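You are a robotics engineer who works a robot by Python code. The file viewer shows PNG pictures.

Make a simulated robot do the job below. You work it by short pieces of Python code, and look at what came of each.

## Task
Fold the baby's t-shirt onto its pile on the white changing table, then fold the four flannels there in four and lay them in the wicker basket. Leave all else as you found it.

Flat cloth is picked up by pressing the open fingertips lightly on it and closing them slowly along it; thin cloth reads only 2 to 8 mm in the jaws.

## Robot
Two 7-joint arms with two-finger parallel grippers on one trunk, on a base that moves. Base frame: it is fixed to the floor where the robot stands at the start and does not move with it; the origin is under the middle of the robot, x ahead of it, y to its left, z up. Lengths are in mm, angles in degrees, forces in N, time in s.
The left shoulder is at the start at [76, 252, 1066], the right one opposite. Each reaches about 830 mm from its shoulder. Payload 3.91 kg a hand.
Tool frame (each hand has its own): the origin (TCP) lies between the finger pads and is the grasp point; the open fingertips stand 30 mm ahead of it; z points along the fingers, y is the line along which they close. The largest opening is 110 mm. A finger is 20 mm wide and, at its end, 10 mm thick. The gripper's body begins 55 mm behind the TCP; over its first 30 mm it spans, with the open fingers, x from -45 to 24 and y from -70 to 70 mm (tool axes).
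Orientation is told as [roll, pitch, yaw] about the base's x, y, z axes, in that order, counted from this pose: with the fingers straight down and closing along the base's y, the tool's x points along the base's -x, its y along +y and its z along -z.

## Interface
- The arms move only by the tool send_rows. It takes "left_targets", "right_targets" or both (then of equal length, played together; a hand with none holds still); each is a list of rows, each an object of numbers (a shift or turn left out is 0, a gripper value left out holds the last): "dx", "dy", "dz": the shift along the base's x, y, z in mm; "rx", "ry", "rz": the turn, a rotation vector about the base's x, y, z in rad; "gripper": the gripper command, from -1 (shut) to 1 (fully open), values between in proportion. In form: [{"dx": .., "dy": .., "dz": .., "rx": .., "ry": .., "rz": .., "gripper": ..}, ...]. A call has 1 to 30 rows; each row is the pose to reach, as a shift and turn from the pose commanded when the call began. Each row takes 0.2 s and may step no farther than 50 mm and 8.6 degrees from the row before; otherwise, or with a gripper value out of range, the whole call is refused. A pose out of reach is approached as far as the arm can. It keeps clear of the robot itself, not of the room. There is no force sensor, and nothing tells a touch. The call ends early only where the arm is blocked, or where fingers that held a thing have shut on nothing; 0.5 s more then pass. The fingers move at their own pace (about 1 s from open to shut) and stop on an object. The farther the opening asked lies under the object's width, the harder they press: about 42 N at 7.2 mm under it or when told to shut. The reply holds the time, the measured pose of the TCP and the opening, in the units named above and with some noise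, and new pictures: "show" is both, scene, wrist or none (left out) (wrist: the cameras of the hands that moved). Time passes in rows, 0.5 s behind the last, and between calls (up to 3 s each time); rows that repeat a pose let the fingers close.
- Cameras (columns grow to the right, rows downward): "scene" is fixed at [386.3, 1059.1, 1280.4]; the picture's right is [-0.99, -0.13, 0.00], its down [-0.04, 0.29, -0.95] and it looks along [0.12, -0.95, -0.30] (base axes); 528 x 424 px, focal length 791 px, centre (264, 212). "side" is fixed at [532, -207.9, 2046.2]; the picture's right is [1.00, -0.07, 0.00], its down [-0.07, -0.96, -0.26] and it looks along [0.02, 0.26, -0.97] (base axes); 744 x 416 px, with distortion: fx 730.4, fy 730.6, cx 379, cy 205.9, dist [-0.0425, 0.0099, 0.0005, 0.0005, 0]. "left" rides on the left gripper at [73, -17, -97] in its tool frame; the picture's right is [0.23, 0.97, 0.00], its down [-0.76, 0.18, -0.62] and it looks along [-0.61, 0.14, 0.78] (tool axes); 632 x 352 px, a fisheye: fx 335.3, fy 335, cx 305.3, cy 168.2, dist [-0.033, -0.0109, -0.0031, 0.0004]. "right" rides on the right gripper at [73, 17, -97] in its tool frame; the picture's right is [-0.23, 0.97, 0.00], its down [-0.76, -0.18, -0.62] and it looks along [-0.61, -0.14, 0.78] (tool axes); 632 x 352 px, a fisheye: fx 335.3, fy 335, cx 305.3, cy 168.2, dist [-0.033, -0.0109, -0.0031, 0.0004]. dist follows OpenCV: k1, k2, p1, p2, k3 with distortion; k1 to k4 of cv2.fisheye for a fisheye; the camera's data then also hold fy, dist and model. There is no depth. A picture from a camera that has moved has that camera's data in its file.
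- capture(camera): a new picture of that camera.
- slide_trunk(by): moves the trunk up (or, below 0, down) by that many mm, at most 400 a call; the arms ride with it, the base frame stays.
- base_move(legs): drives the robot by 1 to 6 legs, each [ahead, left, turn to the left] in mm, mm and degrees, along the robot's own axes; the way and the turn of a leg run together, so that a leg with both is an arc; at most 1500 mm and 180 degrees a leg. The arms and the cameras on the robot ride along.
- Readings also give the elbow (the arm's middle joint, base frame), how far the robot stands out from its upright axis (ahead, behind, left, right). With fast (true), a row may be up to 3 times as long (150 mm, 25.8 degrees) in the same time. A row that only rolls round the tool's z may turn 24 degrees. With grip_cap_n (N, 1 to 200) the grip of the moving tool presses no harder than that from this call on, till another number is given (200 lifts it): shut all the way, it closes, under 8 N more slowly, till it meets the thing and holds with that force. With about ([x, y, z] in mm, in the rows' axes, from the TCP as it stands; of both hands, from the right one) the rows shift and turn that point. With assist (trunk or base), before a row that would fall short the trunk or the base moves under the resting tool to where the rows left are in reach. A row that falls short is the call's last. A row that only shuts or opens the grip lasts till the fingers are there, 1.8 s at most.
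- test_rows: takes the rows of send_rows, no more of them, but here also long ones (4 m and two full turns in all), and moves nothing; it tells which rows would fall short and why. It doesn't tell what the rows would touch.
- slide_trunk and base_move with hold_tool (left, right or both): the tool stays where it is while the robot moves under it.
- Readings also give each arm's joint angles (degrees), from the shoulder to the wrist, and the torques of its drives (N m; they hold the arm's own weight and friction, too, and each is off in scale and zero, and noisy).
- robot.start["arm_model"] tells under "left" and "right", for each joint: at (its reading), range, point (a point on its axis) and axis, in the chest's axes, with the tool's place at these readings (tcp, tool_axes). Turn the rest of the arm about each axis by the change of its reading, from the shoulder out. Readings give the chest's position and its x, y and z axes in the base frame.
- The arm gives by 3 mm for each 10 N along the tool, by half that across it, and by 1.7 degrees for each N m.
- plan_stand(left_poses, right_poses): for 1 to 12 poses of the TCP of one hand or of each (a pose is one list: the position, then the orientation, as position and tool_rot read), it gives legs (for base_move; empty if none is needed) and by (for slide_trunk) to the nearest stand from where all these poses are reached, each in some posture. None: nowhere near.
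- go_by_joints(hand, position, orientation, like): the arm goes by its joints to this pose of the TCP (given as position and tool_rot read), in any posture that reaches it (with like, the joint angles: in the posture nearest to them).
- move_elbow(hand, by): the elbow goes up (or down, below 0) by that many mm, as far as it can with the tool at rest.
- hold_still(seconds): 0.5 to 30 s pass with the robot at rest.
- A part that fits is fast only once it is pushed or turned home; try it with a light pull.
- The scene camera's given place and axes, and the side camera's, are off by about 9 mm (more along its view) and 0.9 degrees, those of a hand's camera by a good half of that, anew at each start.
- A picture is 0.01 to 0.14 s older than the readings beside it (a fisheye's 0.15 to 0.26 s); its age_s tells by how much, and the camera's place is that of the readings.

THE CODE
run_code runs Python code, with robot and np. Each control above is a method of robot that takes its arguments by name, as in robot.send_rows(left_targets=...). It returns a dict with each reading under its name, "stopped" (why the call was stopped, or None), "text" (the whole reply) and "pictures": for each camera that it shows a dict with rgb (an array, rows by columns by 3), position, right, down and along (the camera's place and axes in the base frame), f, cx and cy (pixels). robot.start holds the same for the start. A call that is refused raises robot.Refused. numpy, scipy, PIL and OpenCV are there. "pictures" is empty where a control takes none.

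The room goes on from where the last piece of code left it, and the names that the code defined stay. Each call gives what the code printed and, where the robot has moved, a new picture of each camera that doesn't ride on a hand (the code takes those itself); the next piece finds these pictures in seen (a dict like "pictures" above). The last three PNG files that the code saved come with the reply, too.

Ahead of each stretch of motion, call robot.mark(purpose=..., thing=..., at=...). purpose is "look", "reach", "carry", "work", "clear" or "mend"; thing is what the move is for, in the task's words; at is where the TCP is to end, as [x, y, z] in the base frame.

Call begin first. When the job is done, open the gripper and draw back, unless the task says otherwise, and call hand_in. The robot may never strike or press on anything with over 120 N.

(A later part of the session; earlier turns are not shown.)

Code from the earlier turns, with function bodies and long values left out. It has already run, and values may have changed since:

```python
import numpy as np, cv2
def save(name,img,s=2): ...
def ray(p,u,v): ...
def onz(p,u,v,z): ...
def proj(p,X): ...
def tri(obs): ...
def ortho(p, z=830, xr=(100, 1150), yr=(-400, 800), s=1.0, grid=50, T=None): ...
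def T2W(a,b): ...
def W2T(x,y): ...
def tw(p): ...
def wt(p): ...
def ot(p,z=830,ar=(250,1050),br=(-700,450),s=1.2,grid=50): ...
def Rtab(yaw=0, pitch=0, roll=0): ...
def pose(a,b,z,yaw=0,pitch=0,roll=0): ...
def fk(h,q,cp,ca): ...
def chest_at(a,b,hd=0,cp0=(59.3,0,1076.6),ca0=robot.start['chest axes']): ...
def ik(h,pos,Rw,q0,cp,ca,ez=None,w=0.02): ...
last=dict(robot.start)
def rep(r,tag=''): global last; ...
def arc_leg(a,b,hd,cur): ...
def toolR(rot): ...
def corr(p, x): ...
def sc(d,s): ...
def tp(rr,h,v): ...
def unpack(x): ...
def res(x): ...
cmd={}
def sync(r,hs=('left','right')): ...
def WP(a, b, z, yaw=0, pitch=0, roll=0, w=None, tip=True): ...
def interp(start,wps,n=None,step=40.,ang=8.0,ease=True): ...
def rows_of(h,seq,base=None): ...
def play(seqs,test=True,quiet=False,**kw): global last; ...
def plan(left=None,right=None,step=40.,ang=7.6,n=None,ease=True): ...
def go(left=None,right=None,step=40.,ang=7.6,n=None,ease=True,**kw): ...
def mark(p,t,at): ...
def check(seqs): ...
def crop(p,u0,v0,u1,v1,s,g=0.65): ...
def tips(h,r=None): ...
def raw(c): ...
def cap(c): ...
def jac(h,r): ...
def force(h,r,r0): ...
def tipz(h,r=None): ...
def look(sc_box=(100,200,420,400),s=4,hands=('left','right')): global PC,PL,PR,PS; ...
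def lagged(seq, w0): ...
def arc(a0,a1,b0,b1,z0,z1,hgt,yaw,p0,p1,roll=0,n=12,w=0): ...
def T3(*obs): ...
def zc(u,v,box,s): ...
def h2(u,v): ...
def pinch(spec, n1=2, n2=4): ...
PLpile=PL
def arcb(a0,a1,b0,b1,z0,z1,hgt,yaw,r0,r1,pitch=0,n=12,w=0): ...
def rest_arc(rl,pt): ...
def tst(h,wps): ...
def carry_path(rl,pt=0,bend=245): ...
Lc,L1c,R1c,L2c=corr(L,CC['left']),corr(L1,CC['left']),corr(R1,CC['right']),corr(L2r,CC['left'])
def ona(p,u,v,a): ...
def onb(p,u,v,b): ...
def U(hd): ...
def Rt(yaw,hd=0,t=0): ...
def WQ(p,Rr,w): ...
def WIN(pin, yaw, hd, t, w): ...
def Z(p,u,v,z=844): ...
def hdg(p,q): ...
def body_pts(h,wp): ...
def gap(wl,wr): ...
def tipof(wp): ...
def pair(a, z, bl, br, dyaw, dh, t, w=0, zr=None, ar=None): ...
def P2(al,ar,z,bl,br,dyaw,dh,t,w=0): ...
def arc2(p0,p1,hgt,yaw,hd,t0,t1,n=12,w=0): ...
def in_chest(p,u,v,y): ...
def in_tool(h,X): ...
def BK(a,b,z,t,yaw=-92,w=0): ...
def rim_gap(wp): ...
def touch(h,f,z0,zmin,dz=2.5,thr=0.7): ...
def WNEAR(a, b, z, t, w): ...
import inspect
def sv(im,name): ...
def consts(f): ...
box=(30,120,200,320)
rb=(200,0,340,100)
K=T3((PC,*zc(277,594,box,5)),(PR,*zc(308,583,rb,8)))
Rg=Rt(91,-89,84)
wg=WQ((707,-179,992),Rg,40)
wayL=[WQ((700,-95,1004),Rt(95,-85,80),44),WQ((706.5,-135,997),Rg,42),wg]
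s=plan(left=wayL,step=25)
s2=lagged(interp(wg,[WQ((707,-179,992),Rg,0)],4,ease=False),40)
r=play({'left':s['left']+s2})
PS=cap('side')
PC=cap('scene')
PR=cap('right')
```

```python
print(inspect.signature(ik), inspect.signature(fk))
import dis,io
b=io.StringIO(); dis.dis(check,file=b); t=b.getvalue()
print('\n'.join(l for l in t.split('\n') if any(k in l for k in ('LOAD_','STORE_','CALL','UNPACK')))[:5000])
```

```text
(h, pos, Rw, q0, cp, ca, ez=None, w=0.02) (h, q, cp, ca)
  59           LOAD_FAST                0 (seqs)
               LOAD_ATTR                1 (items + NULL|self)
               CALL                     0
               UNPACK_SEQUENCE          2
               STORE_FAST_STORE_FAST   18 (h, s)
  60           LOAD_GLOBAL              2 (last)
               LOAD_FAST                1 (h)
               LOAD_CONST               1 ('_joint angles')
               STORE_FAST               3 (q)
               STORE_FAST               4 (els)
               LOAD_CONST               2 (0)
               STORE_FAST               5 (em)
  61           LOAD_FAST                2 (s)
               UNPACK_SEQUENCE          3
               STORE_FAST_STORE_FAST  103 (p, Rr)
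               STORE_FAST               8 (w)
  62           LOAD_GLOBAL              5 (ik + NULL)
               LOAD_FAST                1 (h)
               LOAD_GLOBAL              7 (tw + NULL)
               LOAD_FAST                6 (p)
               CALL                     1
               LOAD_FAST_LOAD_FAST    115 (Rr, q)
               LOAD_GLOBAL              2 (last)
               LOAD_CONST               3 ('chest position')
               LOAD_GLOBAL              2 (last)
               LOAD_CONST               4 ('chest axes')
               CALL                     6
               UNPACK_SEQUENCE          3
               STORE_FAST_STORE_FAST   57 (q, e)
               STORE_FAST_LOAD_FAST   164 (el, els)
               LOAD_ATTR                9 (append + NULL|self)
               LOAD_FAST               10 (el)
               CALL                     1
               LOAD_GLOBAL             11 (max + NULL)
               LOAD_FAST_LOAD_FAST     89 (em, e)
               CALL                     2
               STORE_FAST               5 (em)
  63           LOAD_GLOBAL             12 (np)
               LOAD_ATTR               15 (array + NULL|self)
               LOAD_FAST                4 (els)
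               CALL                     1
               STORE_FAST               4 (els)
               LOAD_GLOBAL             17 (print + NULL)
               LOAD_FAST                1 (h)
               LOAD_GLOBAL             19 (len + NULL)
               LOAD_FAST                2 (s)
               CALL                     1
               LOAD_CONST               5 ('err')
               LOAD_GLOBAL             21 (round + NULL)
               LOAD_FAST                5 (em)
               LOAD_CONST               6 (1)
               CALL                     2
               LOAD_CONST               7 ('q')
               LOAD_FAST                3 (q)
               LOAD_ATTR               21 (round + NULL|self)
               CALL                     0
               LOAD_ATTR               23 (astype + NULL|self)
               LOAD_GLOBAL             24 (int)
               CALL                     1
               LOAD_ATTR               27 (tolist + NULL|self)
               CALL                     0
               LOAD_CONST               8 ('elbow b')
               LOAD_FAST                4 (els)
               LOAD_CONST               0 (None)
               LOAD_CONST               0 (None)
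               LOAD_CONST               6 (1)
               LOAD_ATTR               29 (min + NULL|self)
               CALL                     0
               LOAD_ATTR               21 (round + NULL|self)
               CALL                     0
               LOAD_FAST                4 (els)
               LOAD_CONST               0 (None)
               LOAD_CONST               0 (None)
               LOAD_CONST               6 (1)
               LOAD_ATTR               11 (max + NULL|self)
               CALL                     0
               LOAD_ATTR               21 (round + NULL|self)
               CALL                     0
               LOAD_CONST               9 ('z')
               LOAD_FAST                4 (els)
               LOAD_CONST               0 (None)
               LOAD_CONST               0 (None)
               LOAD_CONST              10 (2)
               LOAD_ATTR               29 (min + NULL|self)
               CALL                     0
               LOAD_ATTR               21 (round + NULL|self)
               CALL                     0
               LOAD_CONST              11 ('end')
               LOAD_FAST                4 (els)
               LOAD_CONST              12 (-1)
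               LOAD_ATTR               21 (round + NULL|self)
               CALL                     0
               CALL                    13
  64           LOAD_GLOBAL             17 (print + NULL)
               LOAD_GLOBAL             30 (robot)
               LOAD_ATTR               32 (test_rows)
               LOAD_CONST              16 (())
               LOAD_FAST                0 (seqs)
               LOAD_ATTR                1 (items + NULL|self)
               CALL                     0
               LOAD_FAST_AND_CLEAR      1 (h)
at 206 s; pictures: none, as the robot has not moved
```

```python
def elbows(seqs,pr=True):
    out={}
    for h,s in seqs.items():
        q=last[h+'_joint angles']; els=[]
        for p,Rr,w in s:
            q,e,el=ik(h,tw(p),Rr,q,last['chest position'],last['chest axes']); els.append(el)
        out[h]=np.array(els)
        if pr: print(h,' '.join('(%d,%d,%d)'%tuple(e) for e in els))
    return out
def safe(seqs):
    e=elbows(seqs,False)
    if 'left' in e: assert e['left'][:,2].min()>1000 or e['left'][:,2].argmin()==0, ('left elbow low',e['left'][:,2].min())
    if 'right' in e:
        x=e['right']; assert x[:,2].min()>1010, ('right elbow low',x[:,2].min())
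        assert not np.any((x[:,0]>400)&(x[:,1]<-535)), 'right elbow near wall'
def PP(al,ar,z,bl,br,dyl,dyr,dhl,dhr,tl,tr,w=0,zr=None):
    return WQ((al,bl,z),Rt(90+dyl,-90-dhl,tl),w), WQ((ar,br,z if zr is None else zr),Rt(-90-dyr,90+dhr,tr),w)
wayL=[WQ((695,-135,1030),Rt(91,-89,60),0),WQ((640,-65,1085),Rt(90,-95,36),0),WQ((575,-17,1104),Rt(90,-108,19),0)]
wayR=[WQ((635,-218,1155),Rt(-178,10,12),0),WQ((605,-222,1125),Rt(-132,70,14),0),WQ((575,-222,1104),Rt(-90,100,26),0)]
s=plan(left=wayL,right=wayR,ang=7.6)
elbows(s); check(s)
print([int(gap(a_,b_)) for a_,b_ in zip(s['left'],s['right'])])
print([int(np.linalg.norm(tipof(a_)-tipof(b_))) for a_,b_ in zip(s['left'],s['right'])])
```

```text
left (541,296,962) (546,302,979) (550,308,997) (553,313,1015) (555,317,1034) (556,321,1052) (556,323,1070) (555,325,1088) (553,327,1106) (550,330,1123) (547,332,1139) (543,333,1154) (539,334,1166) (535,334,1178) (531,334,1188) (527,334,1198) (524,333,1206) (520,333,1213)
right (450,-414,1249) (448,-421,1244) (446,-428,1238) (444,-435,1232) (441,-441,1225) (439,-448,1218) (437,-454,1211) (435,-461,1203) (432,-467,1195) (430,-472,1187) (429,-477,1180) (427,-481,1173) (423,-487,1165) (419,-492,1157) (416,-496,1150) (413,-499,1145) (411,-501,1140) (410,-503,1135)
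left 18 err 0.0 q [147, 11, -78, 88, -56, 89, -9] elbow b 297.0 334.0 z 962.0 end [ 521.  334. 1214.]
right 18 err 0.0 q [144, 66, -75, 108, -48, 102, -31] elbow b -504.0 -415.0 z 1136.0 end [ 411. -504. 1136.]
every row is in reach
[151, 147, 144, 138, 133, 129, 128, 129, 129, 129, 125, 118, 116, 115, 115, 115, 116, 117]
[184, 180, 176, 171, 167, 163, 160, 156, 153, 153, 155, 161, 167, 174, 181, 189, 197, 204]
at 206 s; pictures: scene, side
```

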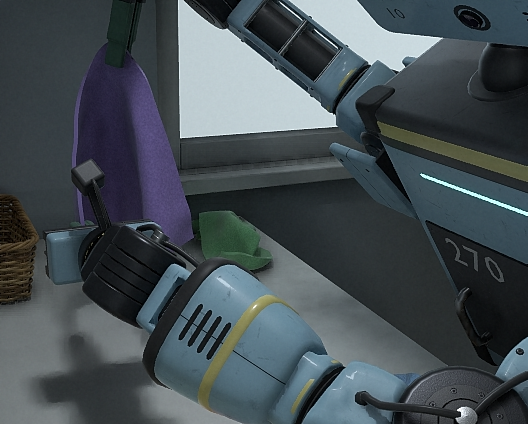

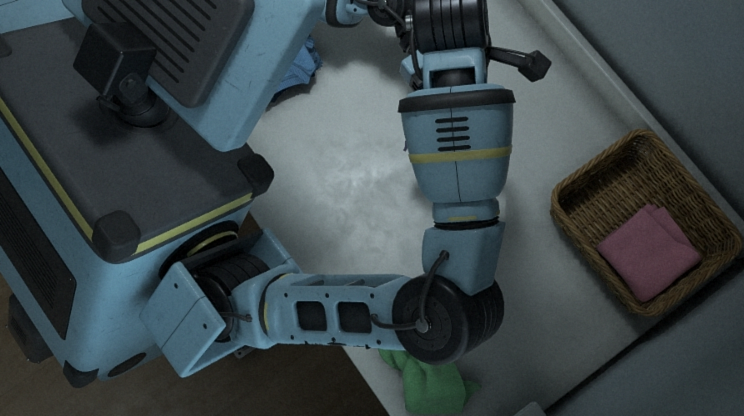

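```python
wayL=[WQ((695,-130,1045),Rt(91,-89,60),0),WQ((640,-60,1095),Rt(90,-95,36),0),WQ((575,-17,1104),Rt(90,-108,19),0)]
wayR=[WQ((635,-218,1165),Rt(-178,10,12),0),WQ((605,-222,1138),Rt(-132,70,14),0),WQ((575,-222,1104),Rt(-90,100,26),0)]
s=plan(left=wayL,right=wayR,ang=7.6); safe(s)
print(min(gap(a_,b_) for a_,b_ in zip(s['left'],s['right'])))
mark('work','purple flannel',wayL[-1])
r=play(s)
look((100,60,528,424),2.6)
```

```text
117.4792221883059
 t=210.5 stop=None
  left: T[577.3, -7.4, 1132.5] w=2.7 q=[147, 11, -78, 88, -56, 89, -9] el=[520, 335, 1215] tq=[21.16, 3.03, 9.22, -3.06, 0.26, -0.1]
  right: T[577.0, -235.3, 1131.0] w=3.0 q=[144, 66, -73, 108, -48, 102, -30] el=[412, -503, 1133] tq=[10.44, -4.63, 5.8, -2.18, 0.28, -0.27]
at 211 s; pictures: scene, side, left.png, right.png, z1.png
```

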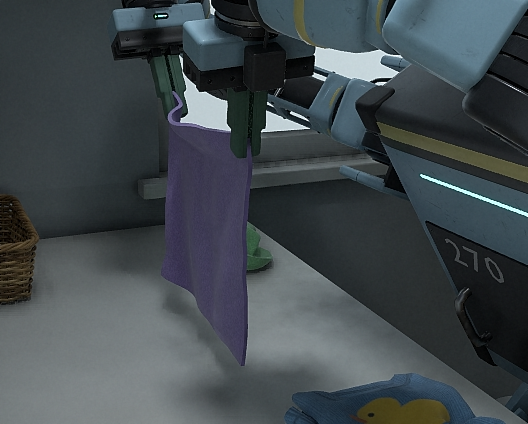

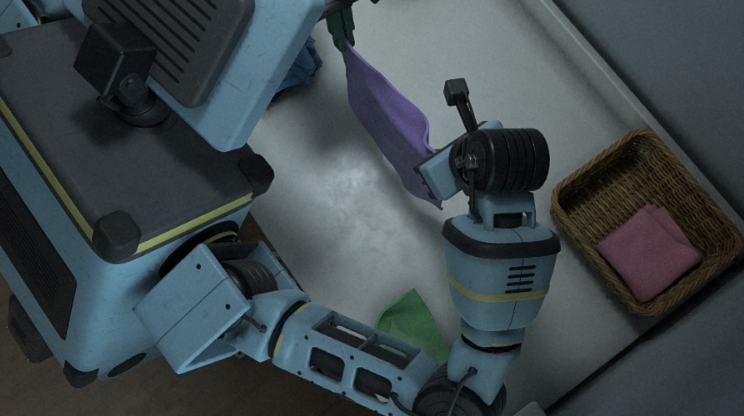

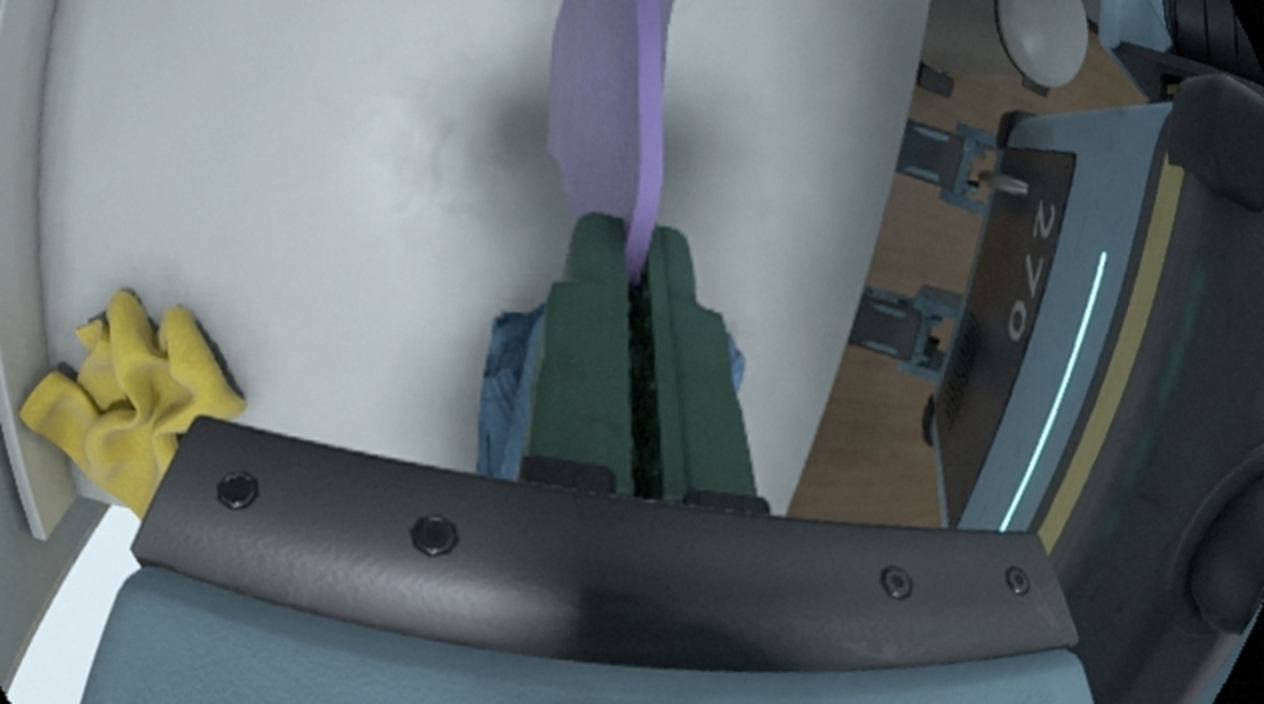

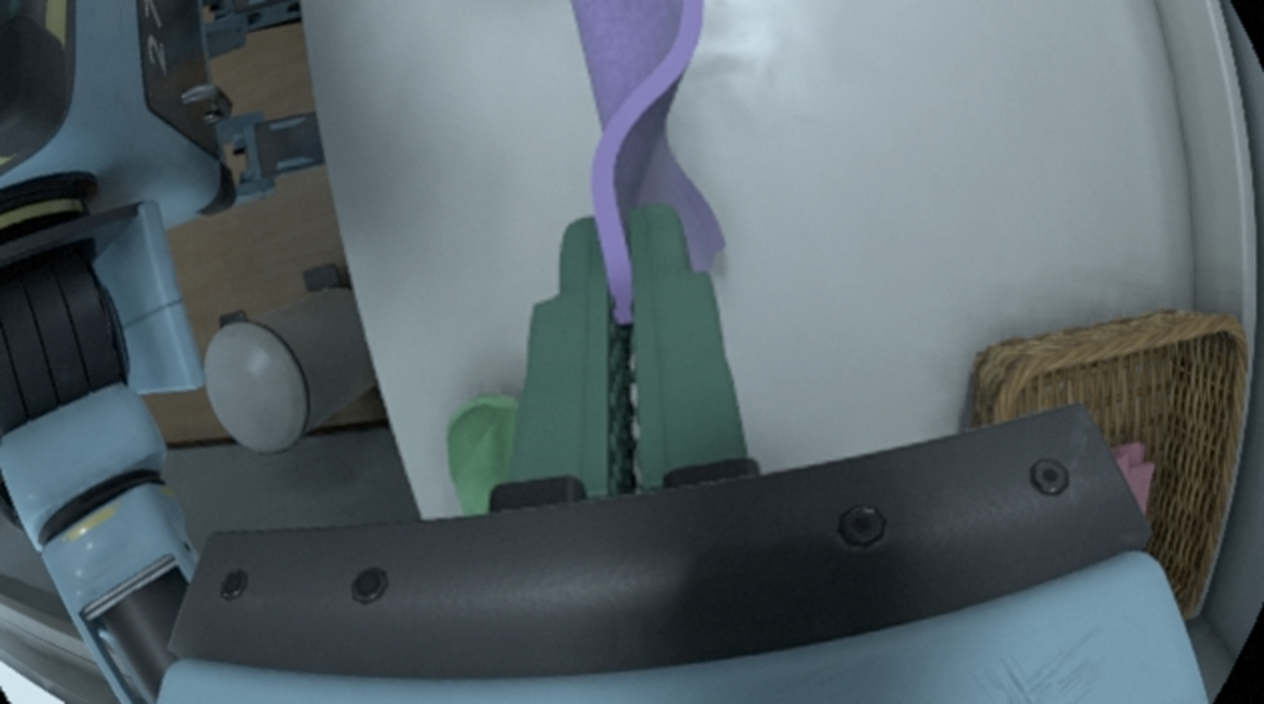

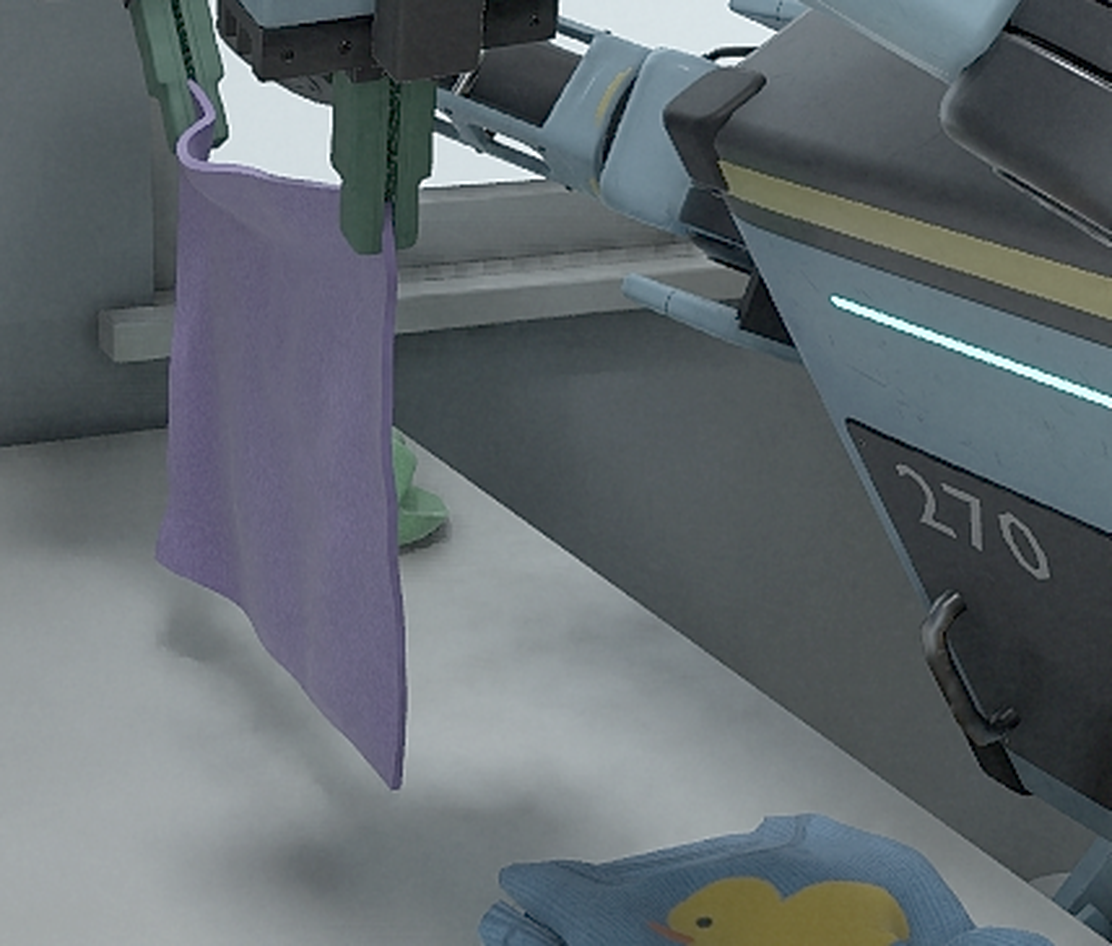

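```python
PLy2=PL
ws=[PP(590,590,1062,-14,-224,2,4,18,12,18,30),PP(678,678,988,-14,-225,8,14,20,18,17,28),PP(765,765,915,-14,-226,12,24,20,22,16,25)]
s=plan(left=[w_[0] for w_ in ws],right=[w_[1] for w_ in ws],step=24); safe(s); check(s)
mark('work','purple flannel',ws[-1][0])
r=play(s)
look((0,200,400,424),3)
sv(ot(PS,845,(480,830),(-300,60),2.8,50),'z2.png')
```

```text
left 12 err 0.0 q [129, -5, -93, 45, -68, 86, -32] elbow b 246.0 338.0 z 1107.0 end [ 554.  246. 1107.]
right 12 err 0.0 q [126, 46, -88, 70, -64, 93, -37] elbow b -511.0 -424.0 z 1085.0 end [ 514. -424. 1085.]
every row is in reach
 t=216.3 stop=None
  left: T[767.2, -5.9, 943.1] w=2.7 q=[129, -4, -92, 46, -69, 86, -31] el=[554, 248, 1106] tq=[28.88, 1.86, 6.83, -1.88, -0.15, 0.11]
  right: T[769.8, -237.0, 941.6] w=3.0 q=[126, 46, -88, 70, -64, 93, -38] el=[514, -424, 1084] tq=[17.69, 0.85, 6.47, 0.05, 0.02, 0.06]
at 216 s; pictures: scene, side, right.png, z1.png, z2.png
```

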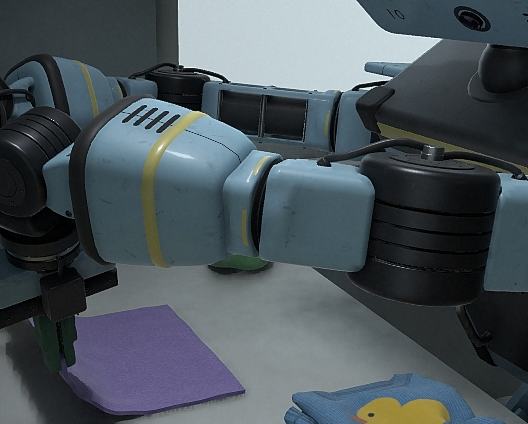

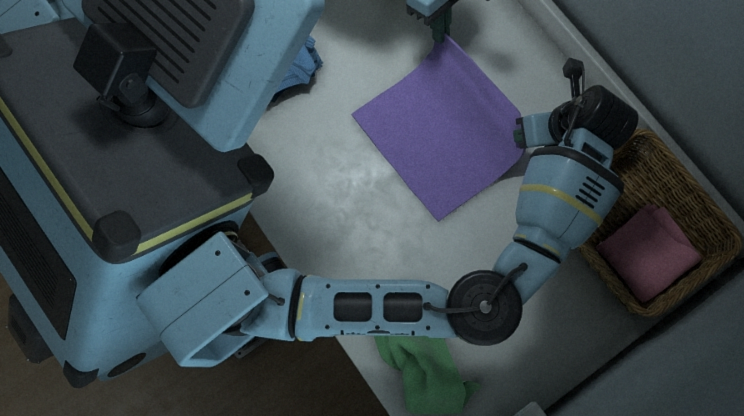

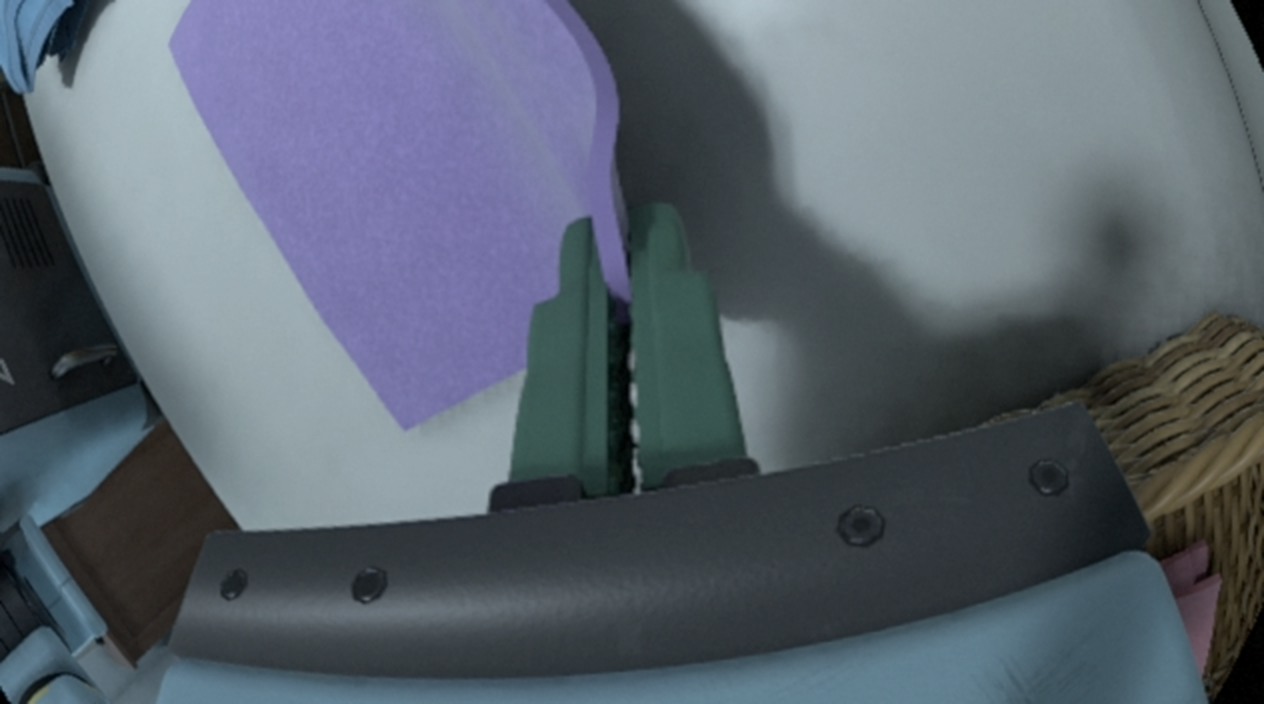

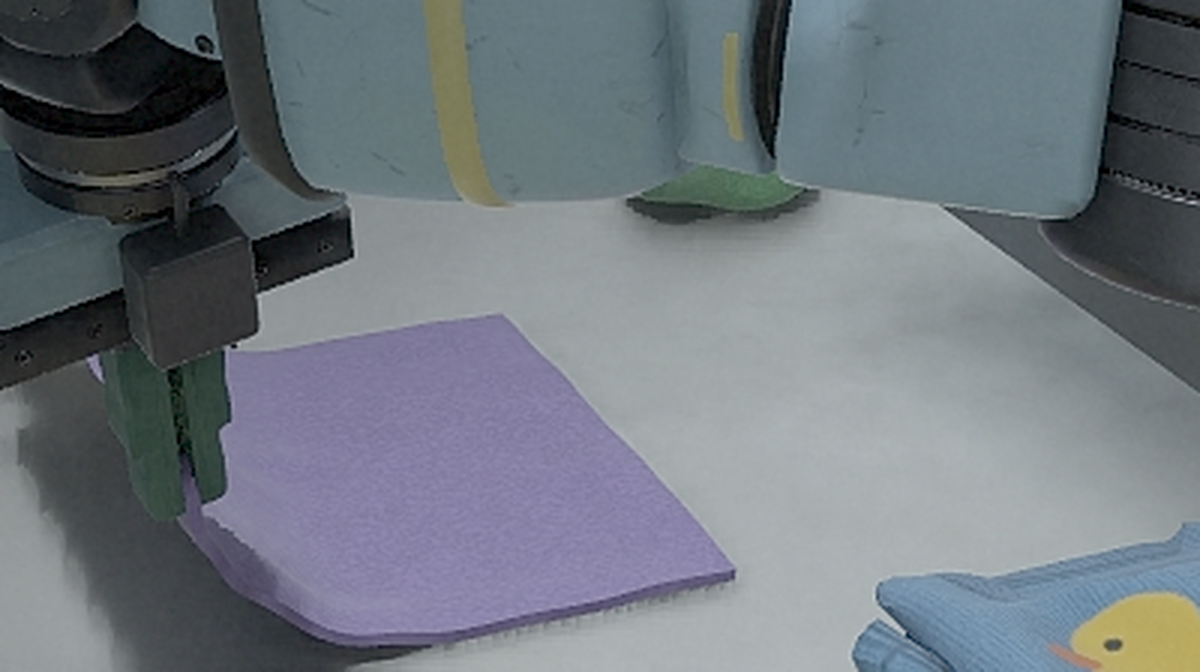

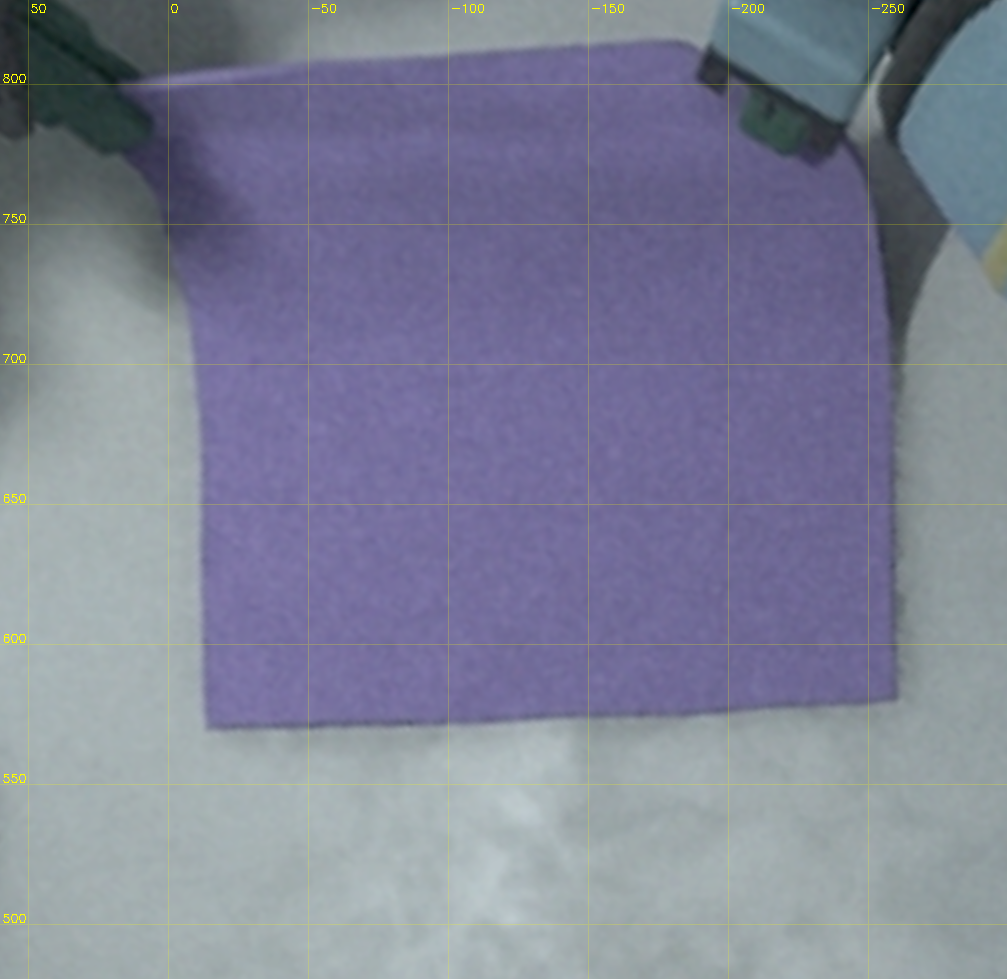

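```python
box=(0,200,400,424)
print(T3((PC,*zc(735,571,box,3)),(PR,*h2(170,43)),(PS,352,116)), T3((PC,*zc(502,315,box,3)),(PR,*h2(406,429)),(PS,439,221)))
print(Z(PR,170,43,844.6),Z(PR,406,429,844.6))
def foldpath(cl,cr,bl=(20,17),br=(22,21),dyl=-16,dhl=-60,tl=28,dyr=-28,dhr=-50,tr=32):
    l0=tipof(cmd['left']); r0=tipof(cmd['right'])
    le=np.array([cl[0]+bl[0]-2,cl[1]-bl[1]]); re=np.array([cr[0]+br[0]-2,cr[1]+br[1]])
    out=[]
    for f,z,g in [(0.18,940,0.18),(0.45,948,0.5),(0.73,928,0.78),(0.91,895,0.94),(1,863,1)]:
        l=l0[:2]+(le-l0[:2])*f; r_=r0[:2]+(re-r0[:2])*f
        L_=lambda x0,x1:x0+(x1-x0)*g
        out.append(PP(l[0],r_[0],z,l[1],r_[1],L_(12,dyl),L_(24,dyr),L_(20,dhl),L_(22,dhr),16+(tl-16)*g*g,25+(tr-25)*g*g))
    return out
ws=foldpath((570,-14),(580,-261))
s=plan(left=[w_[0] for w_ in ws],right=[w_[1] for w_ in ws],step=22); safe(s); check(s)
print(tipof(ws[-1][0]),tipof(ws[-1][1]),min(gap(a_,b_) for a_,b_ in zip(s['left'],s['right'])))
```

```text
[572.  -12.9 843.3] [0.7, 4.9, 4.9]
[ 581.4 -256.5  843.2] [0.3, 4.1, 4.3]
[572.03591618 -12.86457327 843.32643663] [ 581.43066261 -256.46349382  843.22191417]
[572.0669089   -7.75207659 844.6       ] [ 581.69444184 -252.26719583  844.6       ]
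left 12 err 0.0 q [136, 7, -103, 118, -112, 69, 9] elbow b 265.0 343.0 z 1115.0 end [ 549.  313. 1141.]
right 12 err 0.0 q [117, 88, -89, 140, -102, 57, -61] elbow b -547.0 -440.0 z 1064.0 end [ 308. -547. 1064.]
every row is in reach
[588. -31. 863.] [ 600. -240.  863.] 93.70392291245403
at 216 s; pictures: scene, side
```

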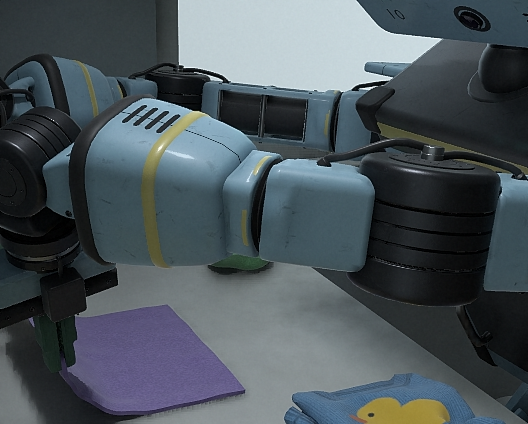

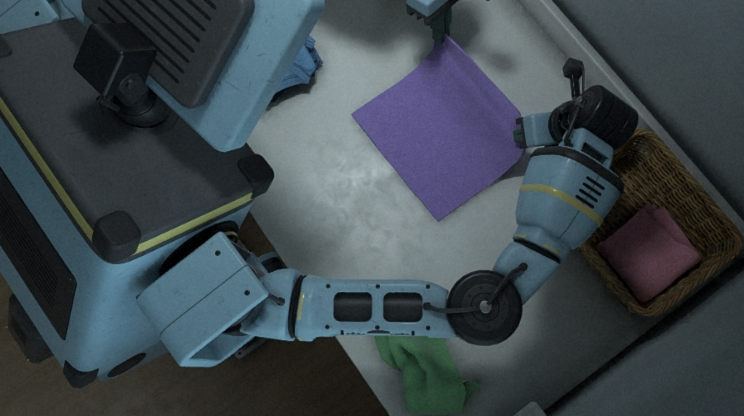

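```python
ws=foldpath((571,-11),(581,-255))
s=plan(left=[w_[0] for w_ in ws],right=[w_[1] for w_ in ws],step=22); safe(s)
mark('work','purple flannel',ws[-1][0])
r=play(s)
look((0,200,400,424),3)
```

```text
t=219.0 stop=None
  left: T[576.1, -21.4, 889.7] w=2.7 q=[138, 7, -105, 118, -111, 66, 10] el=[546, 314, 1153] tq=[20.27, 2.02, 9.35, -2.05, -0.65, -0.02]
  right: T[587.9, -243.5, 888.4] w=3.0 q=[114, 87, -86, 140, -103, 57, -59] el=[314, -546, 1062] tq=[7.77, 0.94, 6.13, 0.58, -0.15, -0.51]
at 219 s; pictures: scene, side, left.png, right.png, z1.png
```

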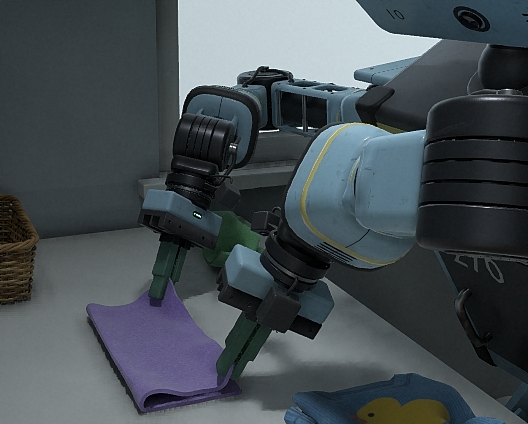

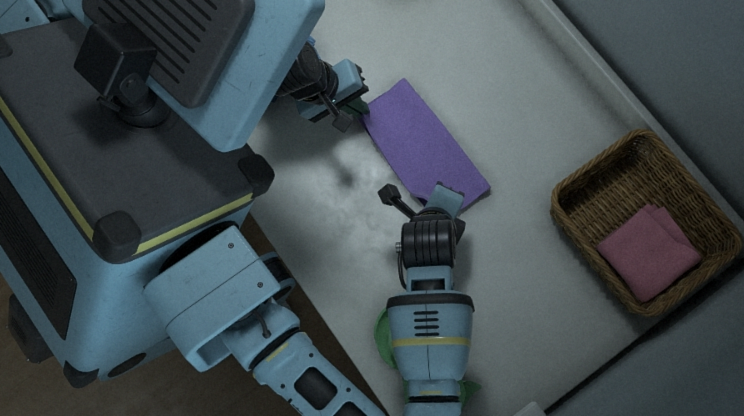

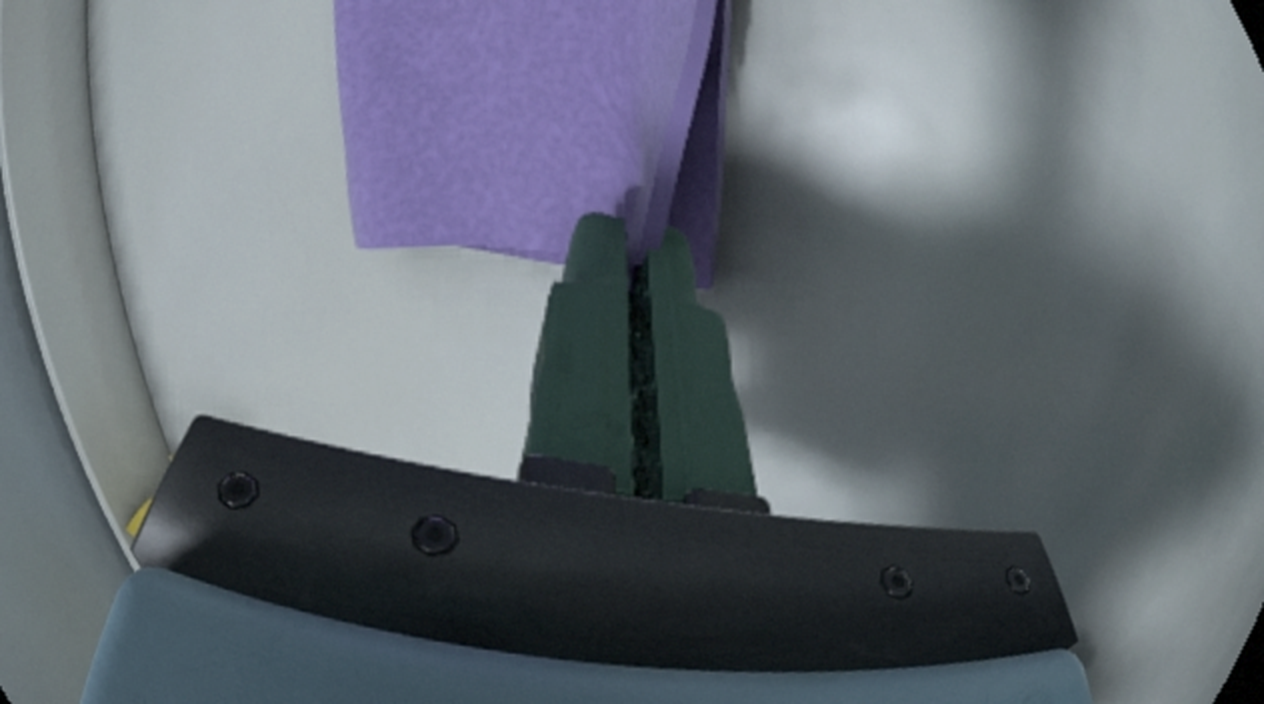

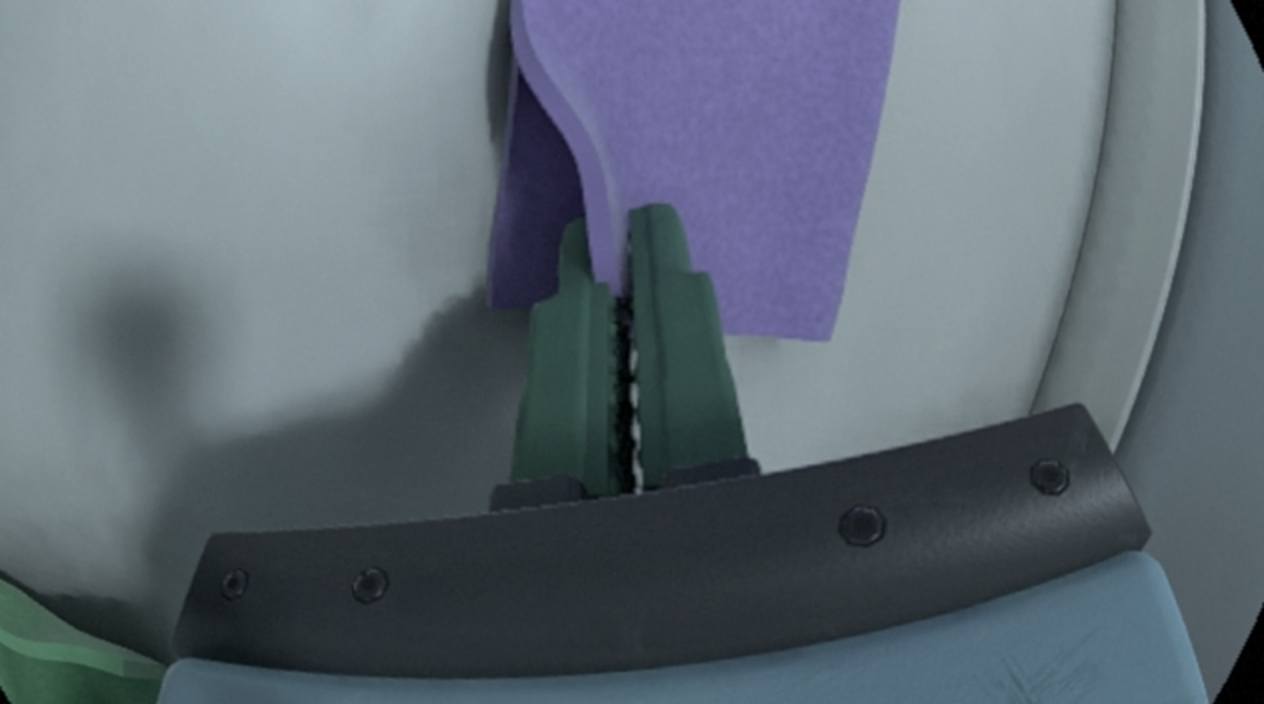

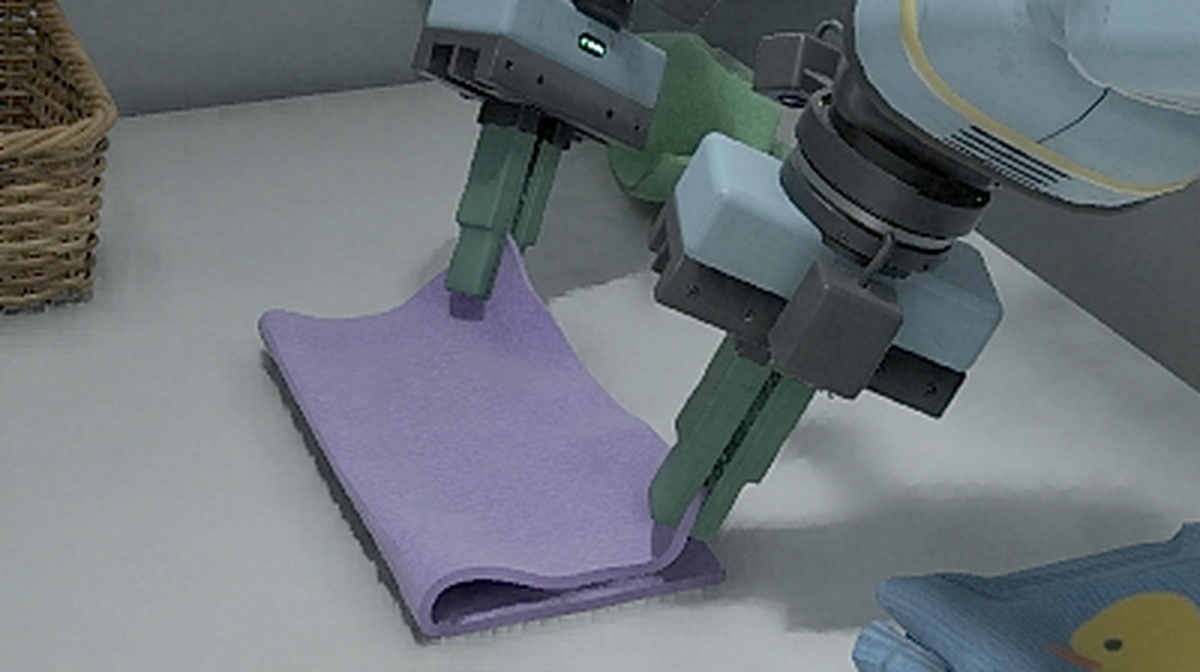

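```python
sv(crop(PLy2,0,130,140,280,6),'z1.png')
sv(ot(PLy2,865,(720,1000),(70,350),3,50),'z2.png')
ims=[ot(p,865,(720,1000),(70,350),2,50) for p in (Lc,L1c,R1c,PLpile)]
sv(np.vstack([np.hstack(ims[:2]),np.hstack(ims[2:])]),'z3.png')
for p in (Lc,L1c,R1c,PLpile,PLy2): print(np.round(wt(p['position'])))
```

```text
[ 466.  -67. 1172.]
[ 616.  133. 1172.]
[ 378. -127. 1143.]
[ 526.   73. 1139.]
[ 609.  -50. 1249.]
at 219 s; pictures: z1.png, z2.png, z3.png
```

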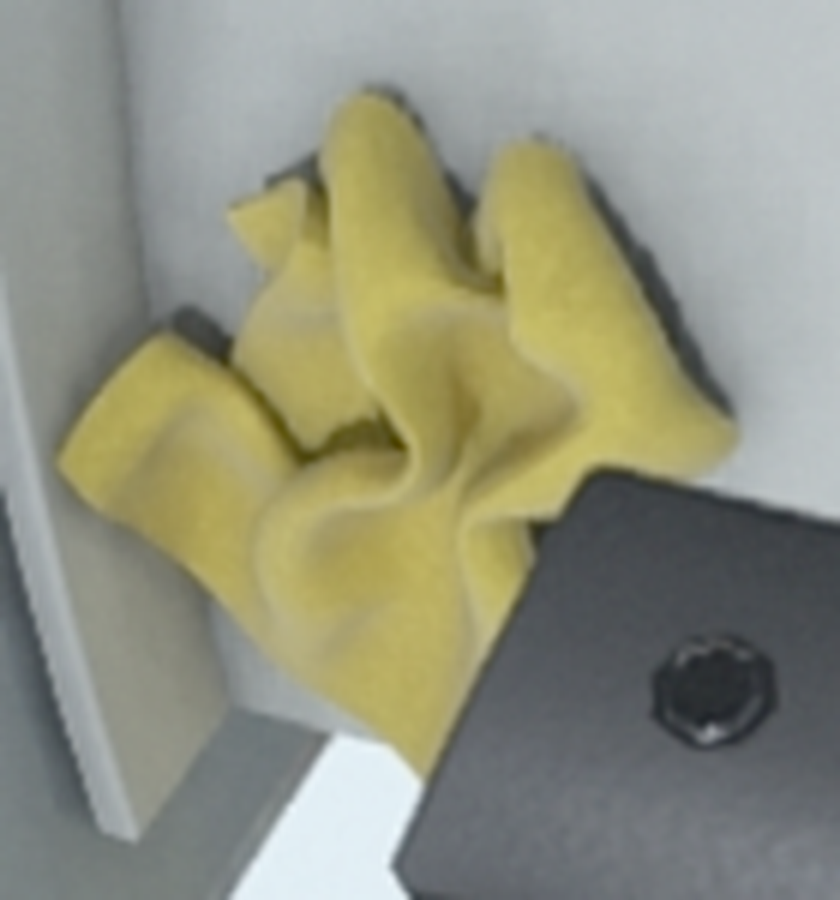

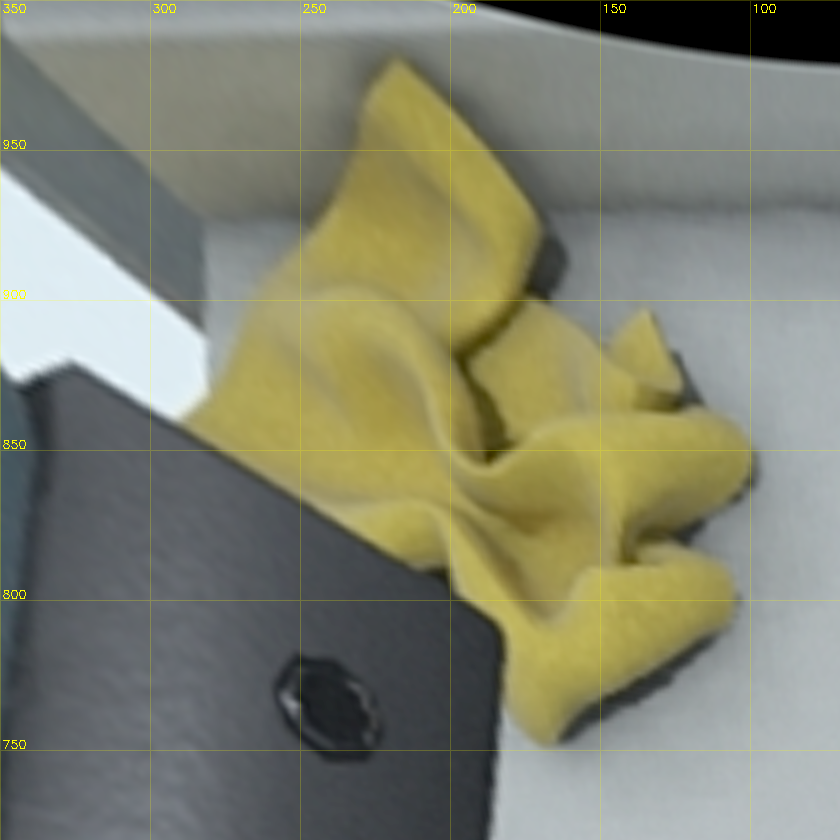

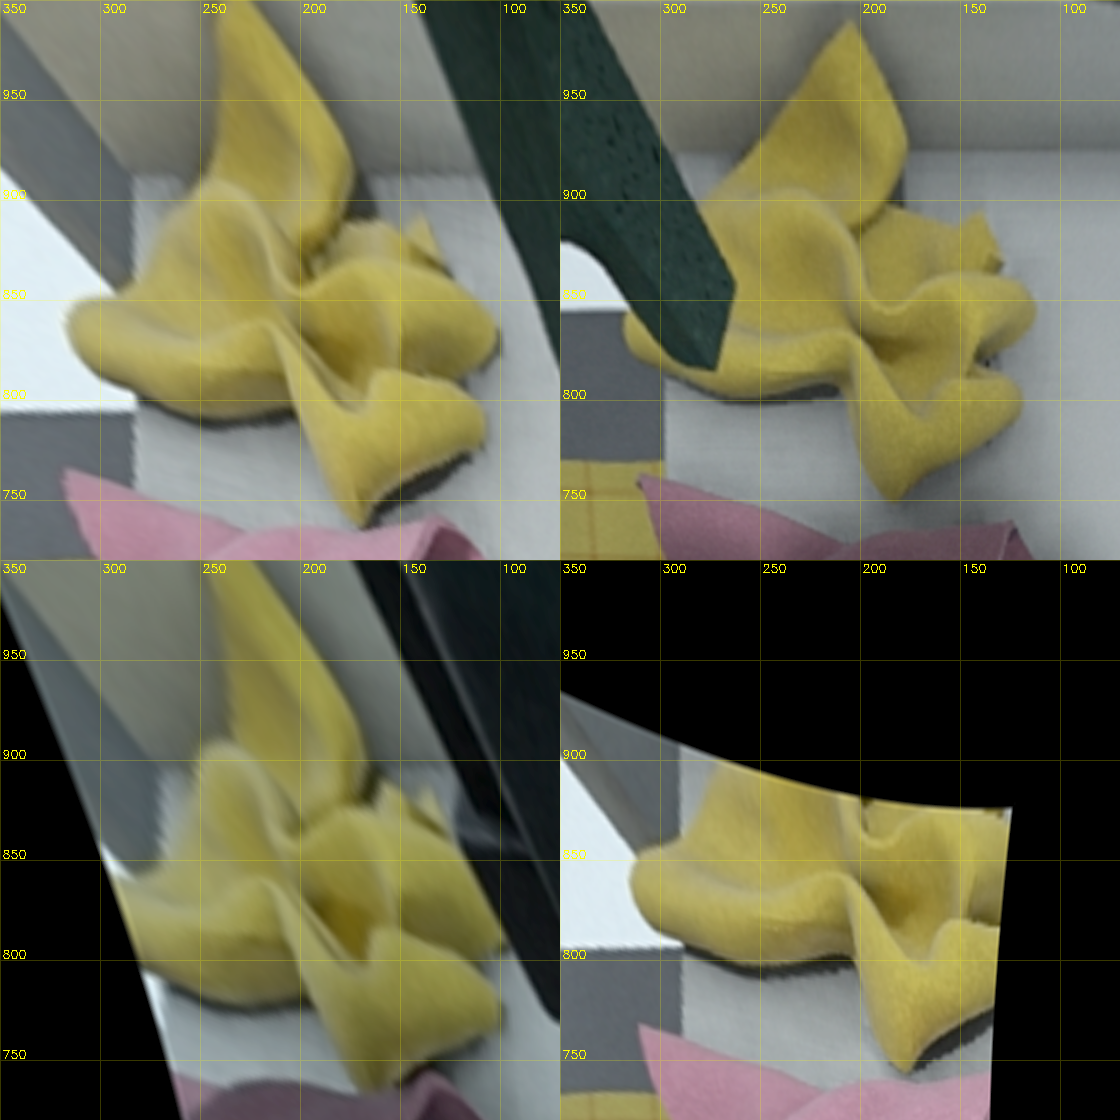

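```python
def from_ot(p,a,b,z): 
    return proj(p,tw(np.array([a,b,z],float)))
print(from_ot(PLy2,895,135,865))
def zoom(p,pt,r=22,s=12):
    u,v=np.ravel(proj(p,tw(np.array(pt,float))))[:2]; u0,v0=int(u-r),int(v-r)
    u0=max(u0,0); v0=max(v0,0)
    return crop(p,u0,v0,u0+2*r,v0+2*r,s),(u0,v0,u0+2*r,v0+2*r)
ims=[];bx=[]
for p in (PLy2,L1c,Lc,R1c):
    im,b_=zoom(p,(885,140,862)); ims.append(np.asarray(im)); bx.append(b_)
print(bx,[i.shape for i in ims])
sv(np.vstack([np.hstack(ims[:2]),np.hstack(ims[2:])]),'z1.png')
```

```text
[[ 38.23292756 165.59261546]]
[(22, 147, 66, 191), (290, 159, 334, 203), (491, 187, 535, 231), (551, 194, 595, 238)] [(528, 528, 3), (528, 528, 3), (528, 528, 3), (528, 528, 3)]
at 219 s; pictures: z1.png
```

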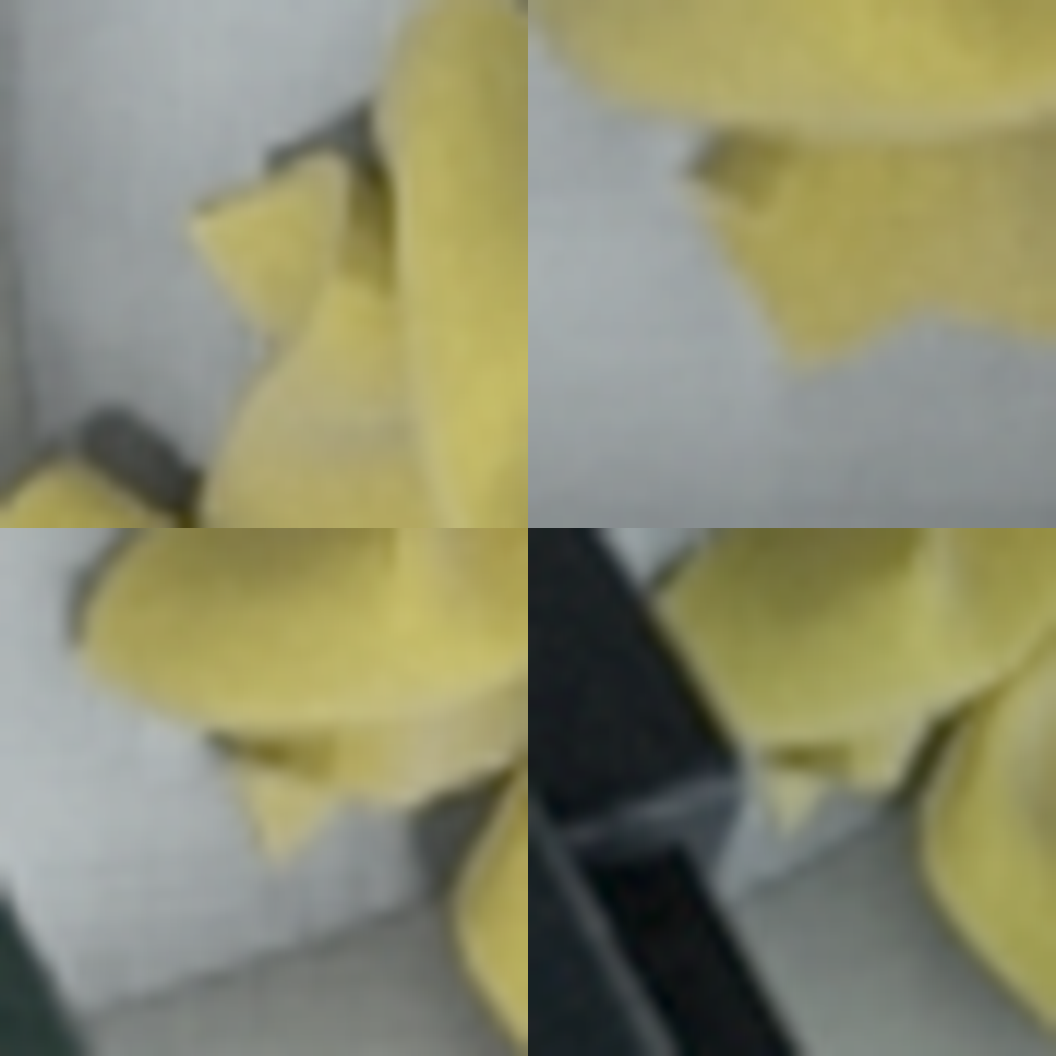

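```python
pp=(PLy2,L1c,Lc,R1c)
print(T3(*[(p,*zc(u,v,b_,12)) for p,(u,v),b_ in zip(pp,[(188,222),(800-528,376),(278,874-528),(790-528,842-528)],bx)]))
print(T3(*[(p,*zc(u,v,b_,12)) for p,(u,v),b_ in zip(pp[:3],[(330,150),(680-528,180),(225,755-528)],bx)]))
ims=[];bx2=[]
for p in pp:
    im,b_=zoom(p,(920,200,885),44,6); ims.append(np.asarray(im)); bx2.append(b_)
print(bx2,[i.shape for i in ims])
H=max(i.shape[0] for i in ims); W=max(i.shape[1] for i in ims)
ims=[np.pad(i,((0,H-i.shape[0]),(0,W-i.shape[1]),(0,0))) for i in ims]
sv(np.vstack([np.hstack(ims[:2]),np.hstack(ims[2:])]),'z1.png')
```

```text
[900.  140.1 860.3] [3.3, 0.3, 2.2, 2.0]
[900.01399329 140.12047641 860.27717496]
[875.3 127.9 858.4] [2.9, 0.5, 3.2]
[875.29917118 127.8767171  858.43011531]
[(0, 165, 88, 253), (316, 170, 404, 258), (500, 179, 588, 267), (554, 179, 642, 267)] [(528, 528, 3), (528, 528, 3), (528, 528, 3), (528, 528, 3)]
at 219 s; pictures: z1.png
```

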